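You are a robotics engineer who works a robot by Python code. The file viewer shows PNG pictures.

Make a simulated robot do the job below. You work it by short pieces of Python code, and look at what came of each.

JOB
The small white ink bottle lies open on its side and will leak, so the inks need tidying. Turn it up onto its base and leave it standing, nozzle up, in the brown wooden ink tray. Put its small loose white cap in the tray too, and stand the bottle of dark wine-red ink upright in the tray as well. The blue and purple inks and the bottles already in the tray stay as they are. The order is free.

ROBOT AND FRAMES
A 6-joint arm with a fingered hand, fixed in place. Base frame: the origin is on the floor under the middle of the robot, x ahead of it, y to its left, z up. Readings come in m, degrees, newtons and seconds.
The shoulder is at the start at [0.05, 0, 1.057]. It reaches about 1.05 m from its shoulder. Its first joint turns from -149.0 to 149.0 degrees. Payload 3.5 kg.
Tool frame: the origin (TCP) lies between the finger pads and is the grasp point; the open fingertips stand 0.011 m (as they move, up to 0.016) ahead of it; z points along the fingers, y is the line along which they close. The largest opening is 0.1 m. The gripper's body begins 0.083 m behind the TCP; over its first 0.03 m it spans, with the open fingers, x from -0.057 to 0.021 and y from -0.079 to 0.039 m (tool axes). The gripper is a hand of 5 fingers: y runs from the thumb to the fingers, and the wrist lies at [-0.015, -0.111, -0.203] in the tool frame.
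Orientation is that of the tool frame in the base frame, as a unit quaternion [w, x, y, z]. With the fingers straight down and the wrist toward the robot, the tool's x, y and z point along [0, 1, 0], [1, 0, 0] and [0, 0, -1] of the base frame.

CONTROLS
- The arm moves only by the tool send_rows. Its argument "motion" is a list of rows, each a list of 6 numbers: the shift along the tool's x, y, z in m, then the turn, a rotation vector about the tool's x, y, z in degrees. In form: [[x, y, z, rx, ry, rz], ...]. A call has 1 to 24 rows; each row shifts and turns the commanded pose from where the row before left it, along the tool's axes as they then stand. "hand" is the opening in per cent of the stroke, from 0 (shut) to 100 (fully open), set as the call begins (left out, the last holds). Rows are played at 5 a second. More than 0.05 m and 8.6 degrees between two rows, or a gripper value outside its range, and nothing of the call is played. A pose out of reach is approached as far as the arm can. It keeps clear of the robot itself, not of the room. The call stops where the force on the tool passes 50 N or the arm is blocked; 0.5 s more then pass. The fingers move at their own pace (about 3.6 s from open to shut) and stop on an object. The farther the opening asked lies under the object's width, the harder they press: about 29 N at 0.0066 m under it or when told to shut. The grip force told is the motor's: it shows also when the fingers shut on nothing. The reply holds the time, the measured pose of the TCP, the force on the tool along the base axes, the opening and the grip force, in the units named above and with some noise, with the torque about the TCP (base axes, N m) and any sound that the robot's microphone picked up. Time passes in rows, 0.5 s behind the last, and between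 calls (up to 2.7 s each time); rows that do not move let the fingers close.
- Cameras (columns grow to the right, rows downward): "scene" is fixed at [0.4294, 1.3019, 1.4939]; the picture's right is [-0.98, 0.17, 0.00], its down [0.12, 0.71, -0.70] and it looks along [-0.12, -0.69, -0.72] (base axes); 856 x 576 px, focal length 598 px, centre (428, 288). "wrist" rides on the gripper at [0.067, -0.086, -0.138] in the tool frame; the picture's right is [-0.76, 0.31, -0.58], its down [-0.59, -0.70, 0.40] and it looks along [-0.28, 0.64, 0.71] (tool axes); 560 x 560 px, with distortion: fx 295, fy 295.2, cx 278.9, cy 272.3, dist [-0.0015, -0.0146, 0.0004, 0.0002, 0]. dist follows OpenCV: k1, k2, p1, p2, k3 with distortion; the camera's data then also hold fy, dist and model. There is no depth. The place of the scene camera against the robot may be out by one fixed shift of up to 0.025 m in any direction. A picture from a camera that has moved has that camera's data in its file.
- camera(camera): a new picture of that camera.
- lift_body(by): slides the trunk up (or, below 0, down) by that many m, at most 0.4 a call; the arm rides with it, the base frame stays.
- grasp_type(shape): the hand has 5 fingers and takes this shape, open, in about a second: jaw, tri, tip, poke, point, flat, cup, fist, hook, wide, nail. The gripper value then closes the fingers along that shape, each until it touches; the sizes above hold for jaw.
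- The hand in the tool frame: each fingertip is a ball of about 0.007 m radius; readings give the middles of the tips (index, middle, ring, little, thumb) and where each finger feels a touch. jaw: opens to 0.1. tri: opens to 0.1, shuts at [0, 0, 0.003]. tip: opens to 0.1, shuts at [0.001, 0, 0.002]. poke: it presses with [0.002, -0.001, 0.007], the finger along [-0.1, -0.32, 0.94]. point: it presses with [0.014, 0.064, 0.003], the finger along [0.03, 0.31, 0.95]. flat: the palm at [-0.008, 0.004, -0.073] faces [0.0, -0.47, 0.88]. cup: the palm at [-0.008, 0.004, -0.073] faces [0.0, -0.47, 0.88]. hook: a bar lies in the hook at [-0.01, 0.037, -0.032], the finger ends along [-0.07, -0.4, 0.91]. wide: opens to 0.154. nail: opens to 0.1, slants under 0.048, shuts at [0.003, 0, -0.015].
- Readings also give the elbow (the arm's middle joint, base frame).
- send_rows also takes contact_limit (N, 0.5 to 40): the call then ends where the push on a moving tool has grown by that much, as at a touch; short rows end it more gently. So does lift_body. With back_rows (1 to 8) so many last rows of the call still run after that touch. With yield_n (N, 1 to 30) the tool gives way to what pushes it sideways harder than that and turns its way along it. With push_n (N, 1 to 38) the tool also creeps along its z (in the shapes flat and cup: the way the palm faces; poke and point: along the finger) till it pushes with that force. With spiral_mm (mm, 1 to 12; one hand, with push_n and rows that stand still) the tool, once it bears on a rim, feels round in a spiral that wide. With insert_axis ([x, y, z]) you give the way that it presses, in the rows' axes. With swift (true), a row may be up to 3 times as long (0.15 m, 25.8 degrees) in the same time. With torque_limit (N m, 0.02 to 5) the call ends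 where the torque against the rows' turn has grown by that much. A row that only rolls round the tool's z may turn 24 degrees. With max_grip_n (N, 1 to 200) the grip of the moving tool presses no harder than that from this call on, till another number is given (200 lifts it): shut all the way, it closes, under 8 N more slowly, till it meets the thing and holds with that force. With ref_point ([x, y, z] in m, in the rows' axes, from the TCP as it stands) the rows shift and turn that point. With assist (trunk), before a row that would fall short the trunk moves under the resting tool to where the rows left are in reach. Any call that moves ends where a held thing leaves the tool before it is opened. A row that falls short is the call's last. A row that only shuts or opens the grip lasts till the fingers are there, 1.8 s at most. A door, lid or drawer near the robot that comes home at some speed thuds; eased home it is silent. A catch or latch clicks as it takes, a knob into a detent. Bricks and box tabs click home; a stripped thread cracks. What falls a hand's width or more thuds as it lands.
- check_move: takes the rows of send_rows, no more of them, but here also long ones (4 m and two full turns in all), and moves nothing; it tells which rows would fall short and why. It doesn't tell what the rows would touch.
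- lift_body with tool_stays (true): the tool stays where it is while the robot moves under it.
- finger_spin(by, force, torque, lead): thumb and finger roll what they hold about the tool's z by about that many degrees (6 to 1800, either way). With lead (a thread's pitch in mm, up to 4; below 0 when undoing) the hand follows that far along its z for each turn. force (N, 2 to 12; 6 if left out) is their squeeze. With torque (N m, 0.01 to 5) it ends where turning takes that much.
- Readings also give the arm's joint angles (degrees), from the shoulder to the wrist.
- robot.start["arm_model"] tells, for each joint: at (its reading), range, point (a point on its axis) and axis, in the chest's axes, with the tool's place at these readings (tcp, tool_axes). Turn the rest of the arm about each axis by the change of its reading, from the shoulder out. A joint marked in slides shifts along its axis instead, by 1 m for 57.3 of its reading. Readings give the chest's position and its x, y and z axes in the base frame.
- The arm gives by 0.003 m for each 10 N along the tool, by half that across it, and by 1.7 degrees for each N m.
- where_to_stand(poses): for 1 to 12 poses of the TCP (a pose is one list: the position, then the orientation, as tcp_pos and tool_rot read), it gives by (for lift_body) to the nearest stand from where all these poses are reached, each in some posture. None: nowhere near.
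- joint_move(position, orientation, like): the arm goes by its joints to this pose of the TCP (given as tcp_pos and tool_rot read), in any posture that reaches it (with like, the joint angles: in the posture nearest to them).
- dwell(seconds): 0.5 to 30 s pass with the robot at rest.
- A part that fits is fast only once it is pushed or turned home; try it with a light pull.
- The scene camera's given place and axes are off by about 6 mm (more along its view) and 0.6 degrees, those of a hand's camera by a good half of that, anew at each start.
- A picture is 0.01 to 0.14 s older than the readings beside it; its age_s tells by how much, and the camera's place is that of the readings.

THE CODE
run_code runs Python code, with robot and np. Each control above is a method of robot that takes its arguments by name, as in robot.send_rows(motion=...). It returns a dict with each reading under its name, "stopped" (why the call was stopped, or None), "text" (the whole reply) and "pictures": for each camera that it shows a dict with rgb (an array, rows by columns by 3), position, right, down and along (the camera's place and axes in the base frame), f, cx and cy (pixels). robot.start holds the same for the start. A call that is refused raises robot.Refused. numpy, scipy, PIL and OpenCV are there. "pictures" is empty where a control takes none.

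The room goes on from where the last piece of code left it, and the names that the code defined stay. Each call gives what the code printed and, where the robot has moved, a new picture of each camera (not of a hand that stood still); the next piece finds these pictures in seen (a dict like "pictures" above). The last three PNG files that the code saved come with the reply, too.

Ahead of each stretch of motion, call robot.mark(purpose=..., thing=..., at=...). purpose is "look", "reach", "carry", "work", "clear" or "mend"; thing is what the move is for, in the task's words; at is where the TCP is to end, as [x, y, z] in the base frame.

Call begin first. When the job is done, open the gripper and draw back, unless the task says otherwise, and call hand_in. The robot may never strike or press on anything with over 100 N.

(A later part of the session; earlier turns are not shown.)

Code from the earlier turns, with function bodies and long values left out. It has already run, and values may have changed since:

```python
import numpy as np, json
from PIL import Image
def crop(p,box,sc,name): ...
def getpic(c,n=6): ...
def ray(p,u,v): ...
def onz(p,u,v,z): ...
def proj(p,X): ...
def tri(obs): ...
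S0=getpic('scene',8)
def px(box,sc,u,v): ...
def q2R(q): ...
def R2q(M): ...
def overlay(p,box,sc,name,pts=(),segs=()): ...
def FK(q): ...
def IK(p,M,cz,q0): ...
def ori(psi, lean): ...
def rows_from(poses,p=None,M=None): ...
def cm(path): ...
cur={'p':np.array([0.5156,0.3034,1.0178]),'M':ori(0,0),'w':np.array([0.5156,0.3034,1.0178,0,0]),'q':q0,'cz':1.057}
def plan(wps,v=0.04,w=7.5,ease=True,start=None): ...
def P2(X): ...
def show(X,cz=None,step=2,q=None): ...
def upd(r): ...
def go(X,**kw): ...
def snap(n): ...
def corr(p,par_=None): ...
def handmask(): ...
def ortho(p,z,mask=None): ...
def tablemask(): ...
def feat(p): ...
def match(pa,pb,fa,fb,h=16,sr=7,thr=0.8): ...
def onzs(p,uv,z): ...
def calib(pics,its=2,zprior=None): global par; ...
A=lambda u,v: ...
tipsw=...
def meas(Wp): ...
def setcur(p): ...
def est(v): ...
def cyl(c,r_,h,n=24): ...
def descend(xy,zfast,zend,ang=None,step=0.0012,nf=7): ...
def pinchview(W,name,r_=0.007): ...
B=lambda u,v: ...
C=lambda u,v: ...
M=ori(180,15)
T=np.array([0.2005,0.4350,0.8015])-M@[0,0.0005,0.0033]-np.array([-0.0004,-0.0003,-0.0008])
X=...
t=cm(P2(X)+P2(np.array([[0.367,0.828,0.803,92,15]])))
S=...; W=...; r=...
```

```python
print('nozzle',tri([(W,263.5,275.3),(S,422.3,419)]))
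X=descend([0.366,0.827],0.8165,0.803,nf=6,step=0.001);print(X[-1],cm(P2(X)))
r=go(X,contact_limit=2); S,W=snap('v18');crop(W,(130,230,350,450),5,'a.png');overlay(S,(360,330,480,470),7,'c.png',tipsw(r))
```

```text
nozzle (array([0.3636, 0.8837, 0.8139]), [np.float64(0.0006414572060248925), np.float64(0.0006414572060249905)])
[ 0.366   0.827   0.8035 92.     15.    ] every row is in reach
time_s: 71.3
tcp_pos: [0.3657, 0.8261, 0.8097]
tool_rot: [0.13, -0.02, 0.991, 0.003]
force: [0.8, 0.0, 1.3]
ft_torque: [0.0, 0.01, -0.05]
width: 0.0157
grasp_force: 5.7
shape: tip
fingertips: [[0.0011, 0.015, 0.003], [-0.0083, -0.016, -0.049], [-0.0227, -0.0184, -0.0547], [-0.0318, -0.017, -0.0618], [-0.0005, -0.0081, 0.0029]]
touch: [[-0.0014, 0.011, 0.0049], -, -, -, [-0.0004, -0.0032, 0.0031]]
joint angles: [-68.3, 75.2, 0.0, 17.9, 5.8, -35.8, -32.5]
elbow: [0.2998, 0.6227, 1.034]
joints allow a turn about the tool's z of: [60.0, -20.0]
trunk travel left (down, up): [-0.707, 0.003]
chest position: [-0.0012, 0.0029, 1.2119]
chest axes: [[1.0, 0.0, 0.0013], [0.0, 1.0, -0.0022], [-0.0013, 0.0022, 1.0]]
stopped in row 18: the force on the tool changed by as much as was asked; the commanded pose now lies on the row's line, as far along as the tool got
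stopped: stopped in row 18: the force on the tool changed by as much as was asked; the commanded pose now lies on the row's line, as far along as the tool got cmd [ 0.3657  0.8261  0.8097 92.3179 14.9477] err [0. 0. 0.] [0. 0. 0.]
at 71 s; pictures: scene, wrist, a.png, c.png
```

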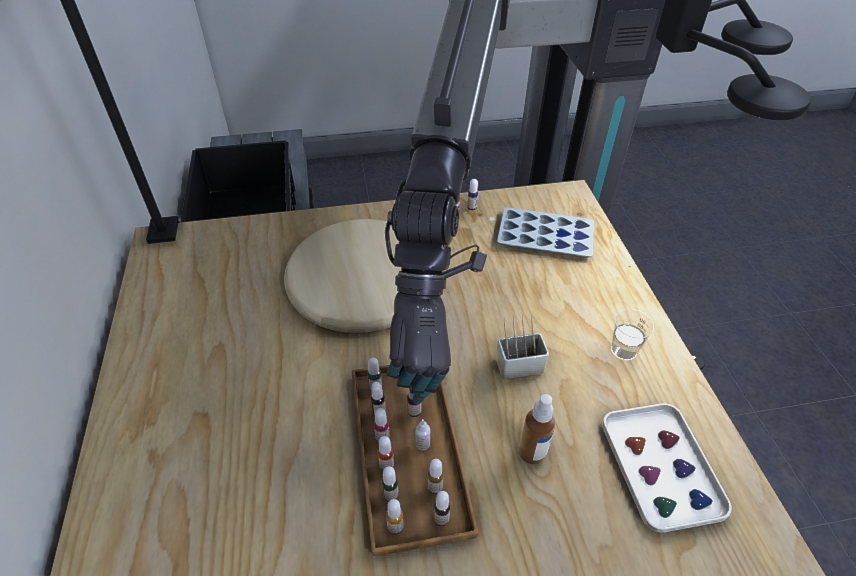

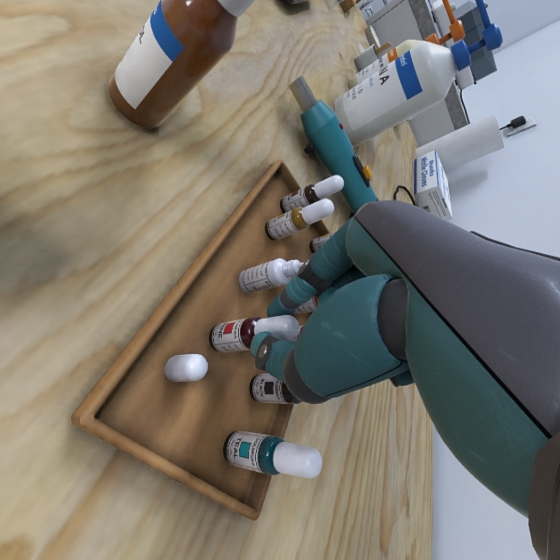

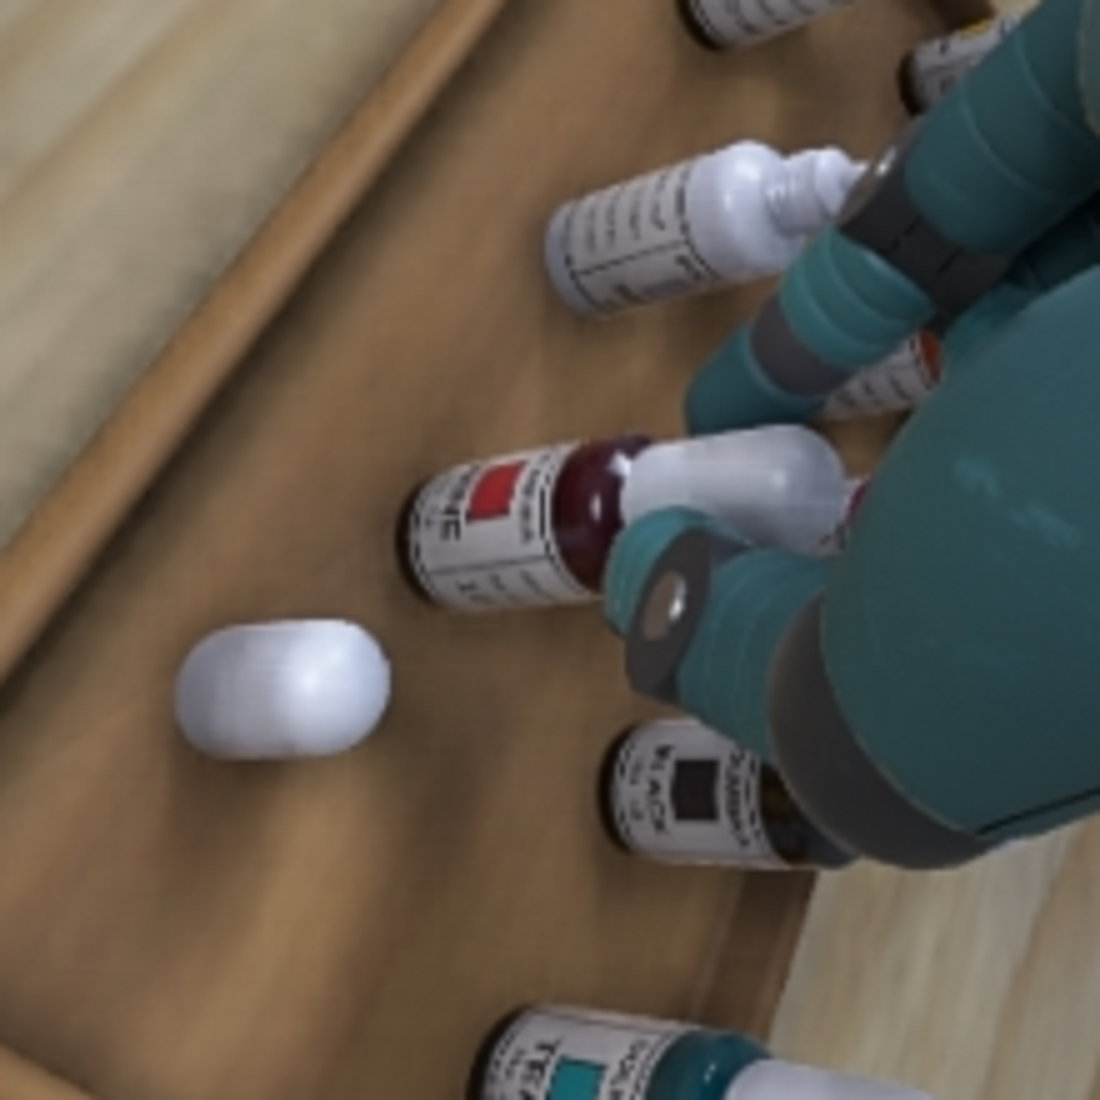

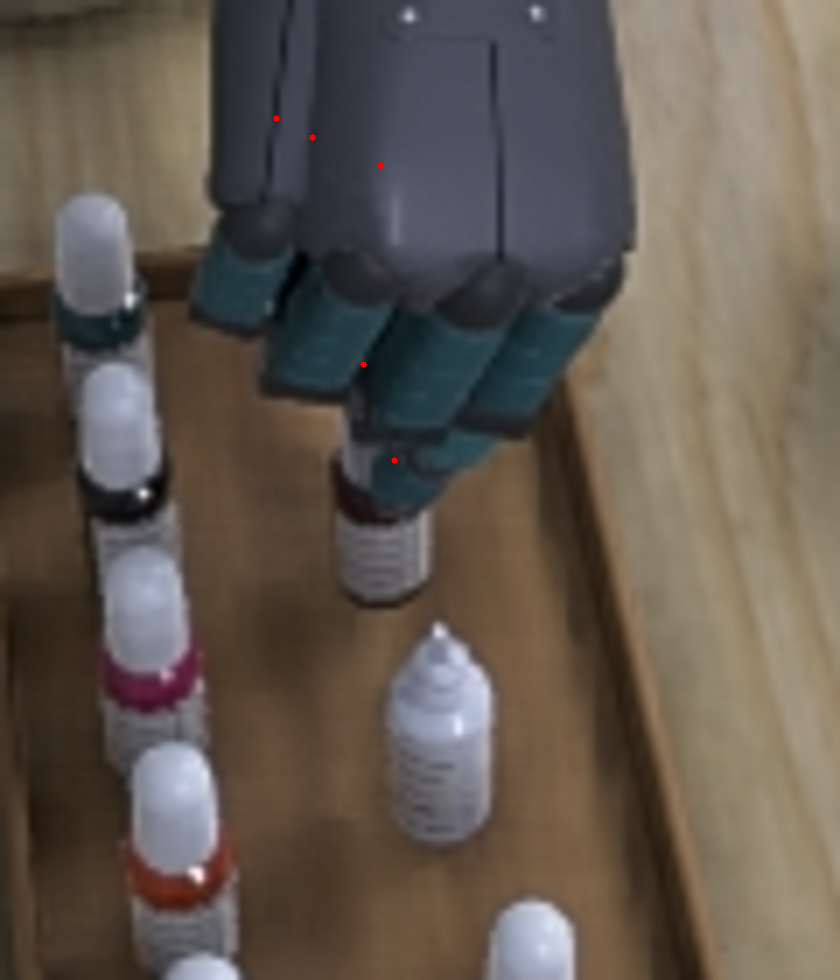

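```python
robot.mark(purpose='clear',thing='bottle of dark wine-red ink',at=[0.39,0.70,0.95])
r=go(np.array([cur['w']]*5),hand=32)
ft=np.array(r['fingertips']);gap=ft[0,1]-ft[4,1]
if gap>0.039:
    X=plan([[0.365,0.827,0.86,92,15],[0.39,0.70,0.95,92,15]],v=0.03)
    t=cm(P2(X));print(t)
    if t.startswith('every'):
        r=go(X);S,W=snap('v19');crop(W,(100,150,400,450),3,'a.png');crop(S,(330,340,510,570),4,'b.png')
        d=np.abs(S['rgb'].astype(int)-S0['rgb']).clip(0,85)*3;Image.fromarray(d.astype('uint8')).save('c.png')
```

```text
time_s: 73.6
tcp_pos: [0.3646, 0.8279, 0.8072]
tool_rot: [0.13, -0.02, 0.991, 0.003]
force: [0.0, -0.1, -0.1]
mean force: [-0.04, 0.2, 0.13]
ft_torque: [0.01, 0.01, -0.01]
width: 0.0275
grasp_force: 0.0
shape: tip
fingertips: [[0.0001, 0.0232, 0.0036], [-0.0091, -0.0134, -0.0334], [-0.0242, -0.0166, -0.0402], [-0.0325, -0.0156, -0.0493], [0.0, -0.0232, 0.0027]]
joint angles: [-68.3, 75.2, 0.0, 17.9, 5.8, -35.8, -32.5]
elbow: [0.2998, 0.6227, 1.034]
joints allow a turn about the tool's z of: [60.0, -20.0]
trunk travel left (down, up): [-0.707, 0.003]
chest position: [-0.0011, 0.003, 1.2119]
chest axes: [[1.0, 0.0, 0.0012], [0.0, 1.0, -0.0023], [-0.0012, 0.0023, 1.0]]
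stopped: None cmd [ 0.3657  0.8261  0.8097 92.3179 14.9477] err [-0.0011  0.0018 -0.0025] [-0.0413  0.      0.011 ]
every row is in reach
time_s: 76.0
tcp_pos: [0.3896, 0.6996, 0.9478]
tool_rot: [0.13, -0.016, 0.991, 0.003]
force: [-1.2, -0.1, 0.1]
ft_torque: [0.01, -0.02, 0.01]
width: 0.0275
grasp_force: 0.0
shape: tip
fingertips: [[0.0001, 0.0232, 0.0036], [-0.0091, -0.0134, -0.0334], [-0.0242, -0.0166, -0.0402], [-0.0325, -0.0156, -0.0493], [0.0, -0.0232, 0.0027]]
joint angles: [-62.4, 84.5, 0.0, 10.5, 9.5, -45.7, -38.7]
elbow: [0.3088, 0.4949, 1.1582]
joints allow a turn about the tool's z of: [150.0, -90.0]
trunk travel left (down, up): [-0.707, 0.003]
chest position: [-0.0009, 0.002, 1.2116]
chest axes: [[1.0, 0.0, 0.0012], [0.0, 1.0, -0.002], [-0.0012, 0.002, 1.0]]
stopped: None cmd [ 0.39  0.7   0.95 92.   15.  ] err [-0.0004 -0.0004 -0.0022] [-0.0636  0.0514  0.1584]
at 76 s; pictures: scene, wrist, a.png, b.png, c.png
```

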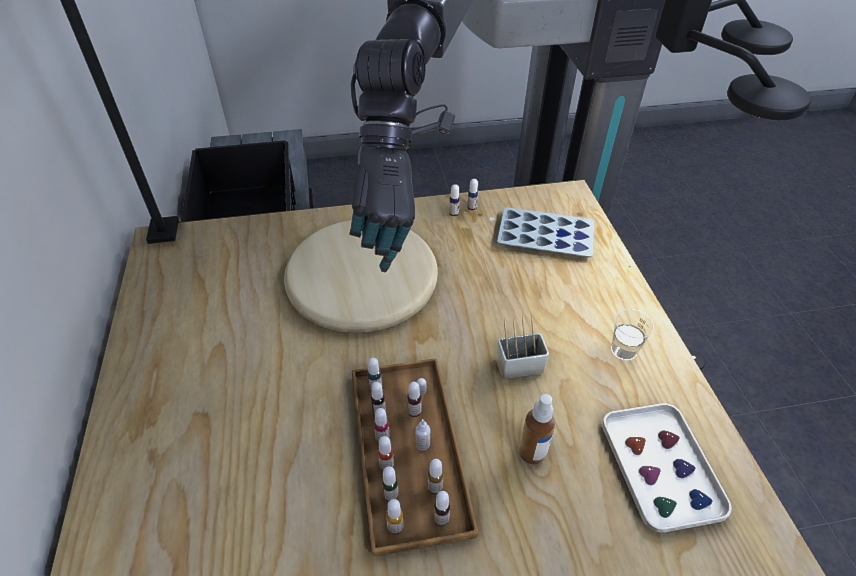

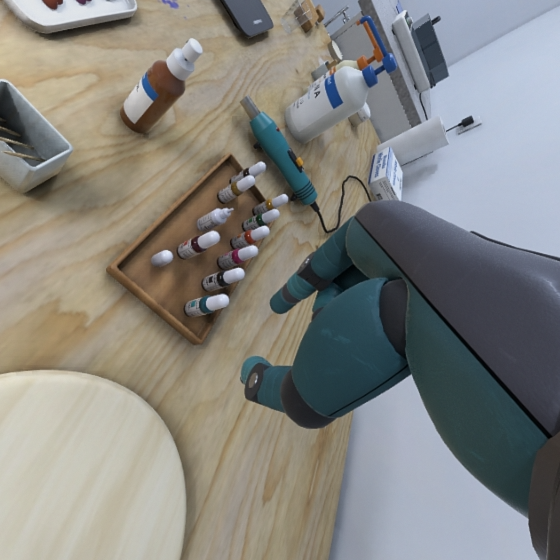

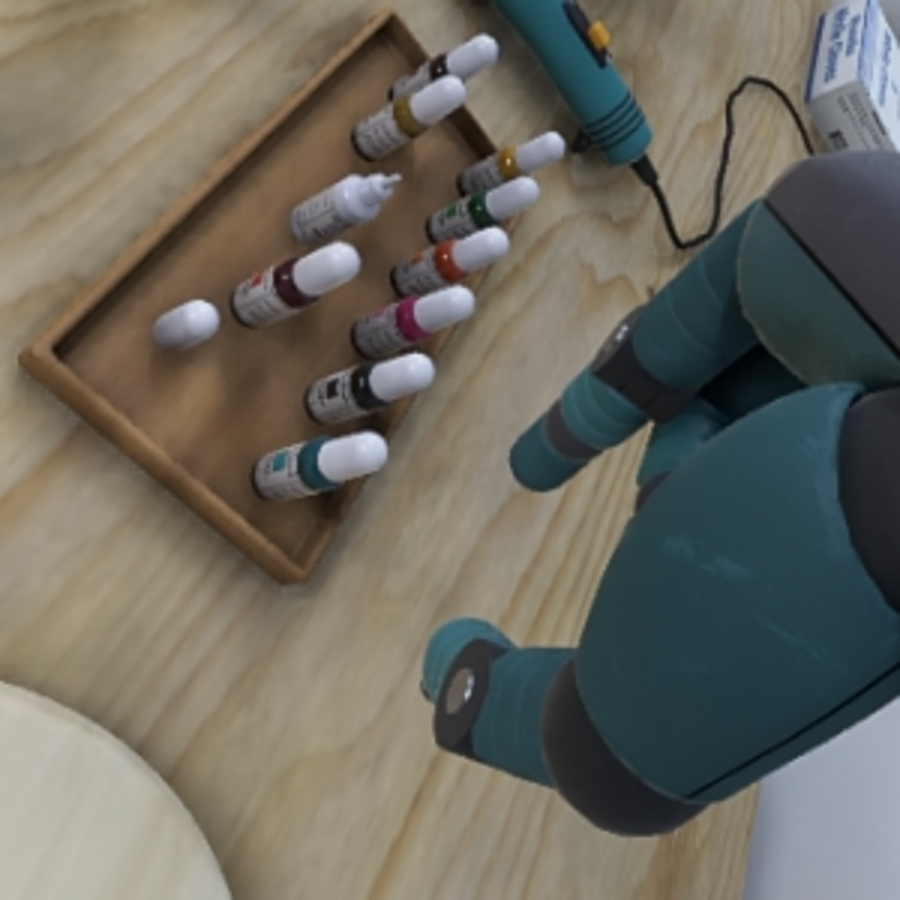

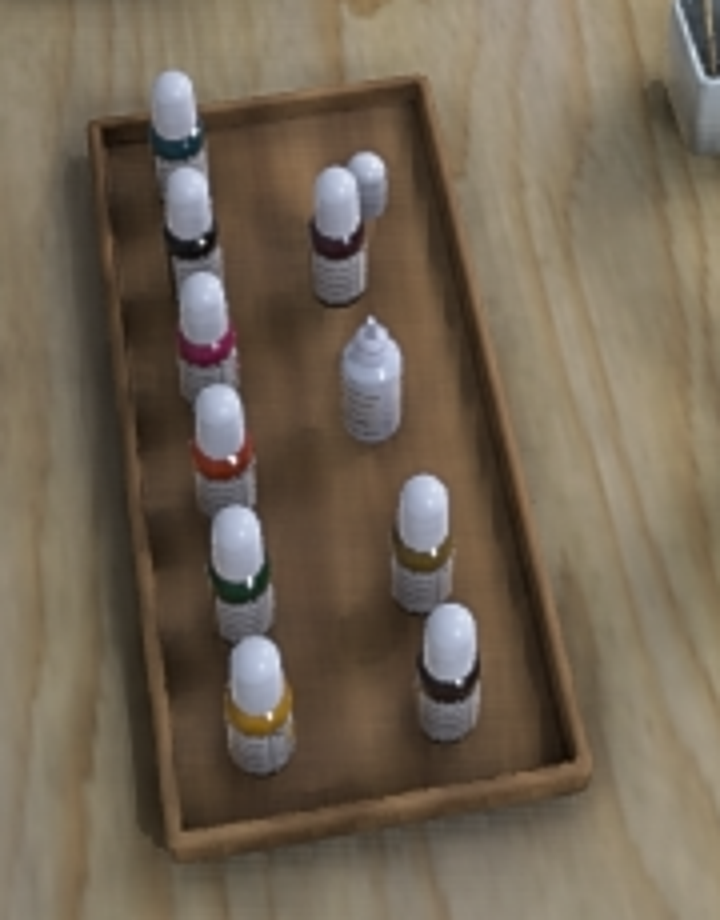

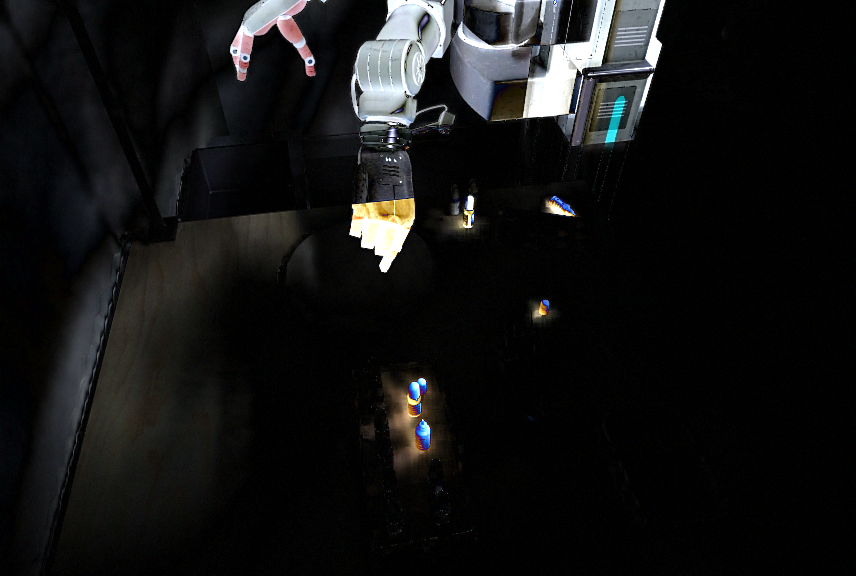

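Request:
hand_in()

```text
Handed in.
```

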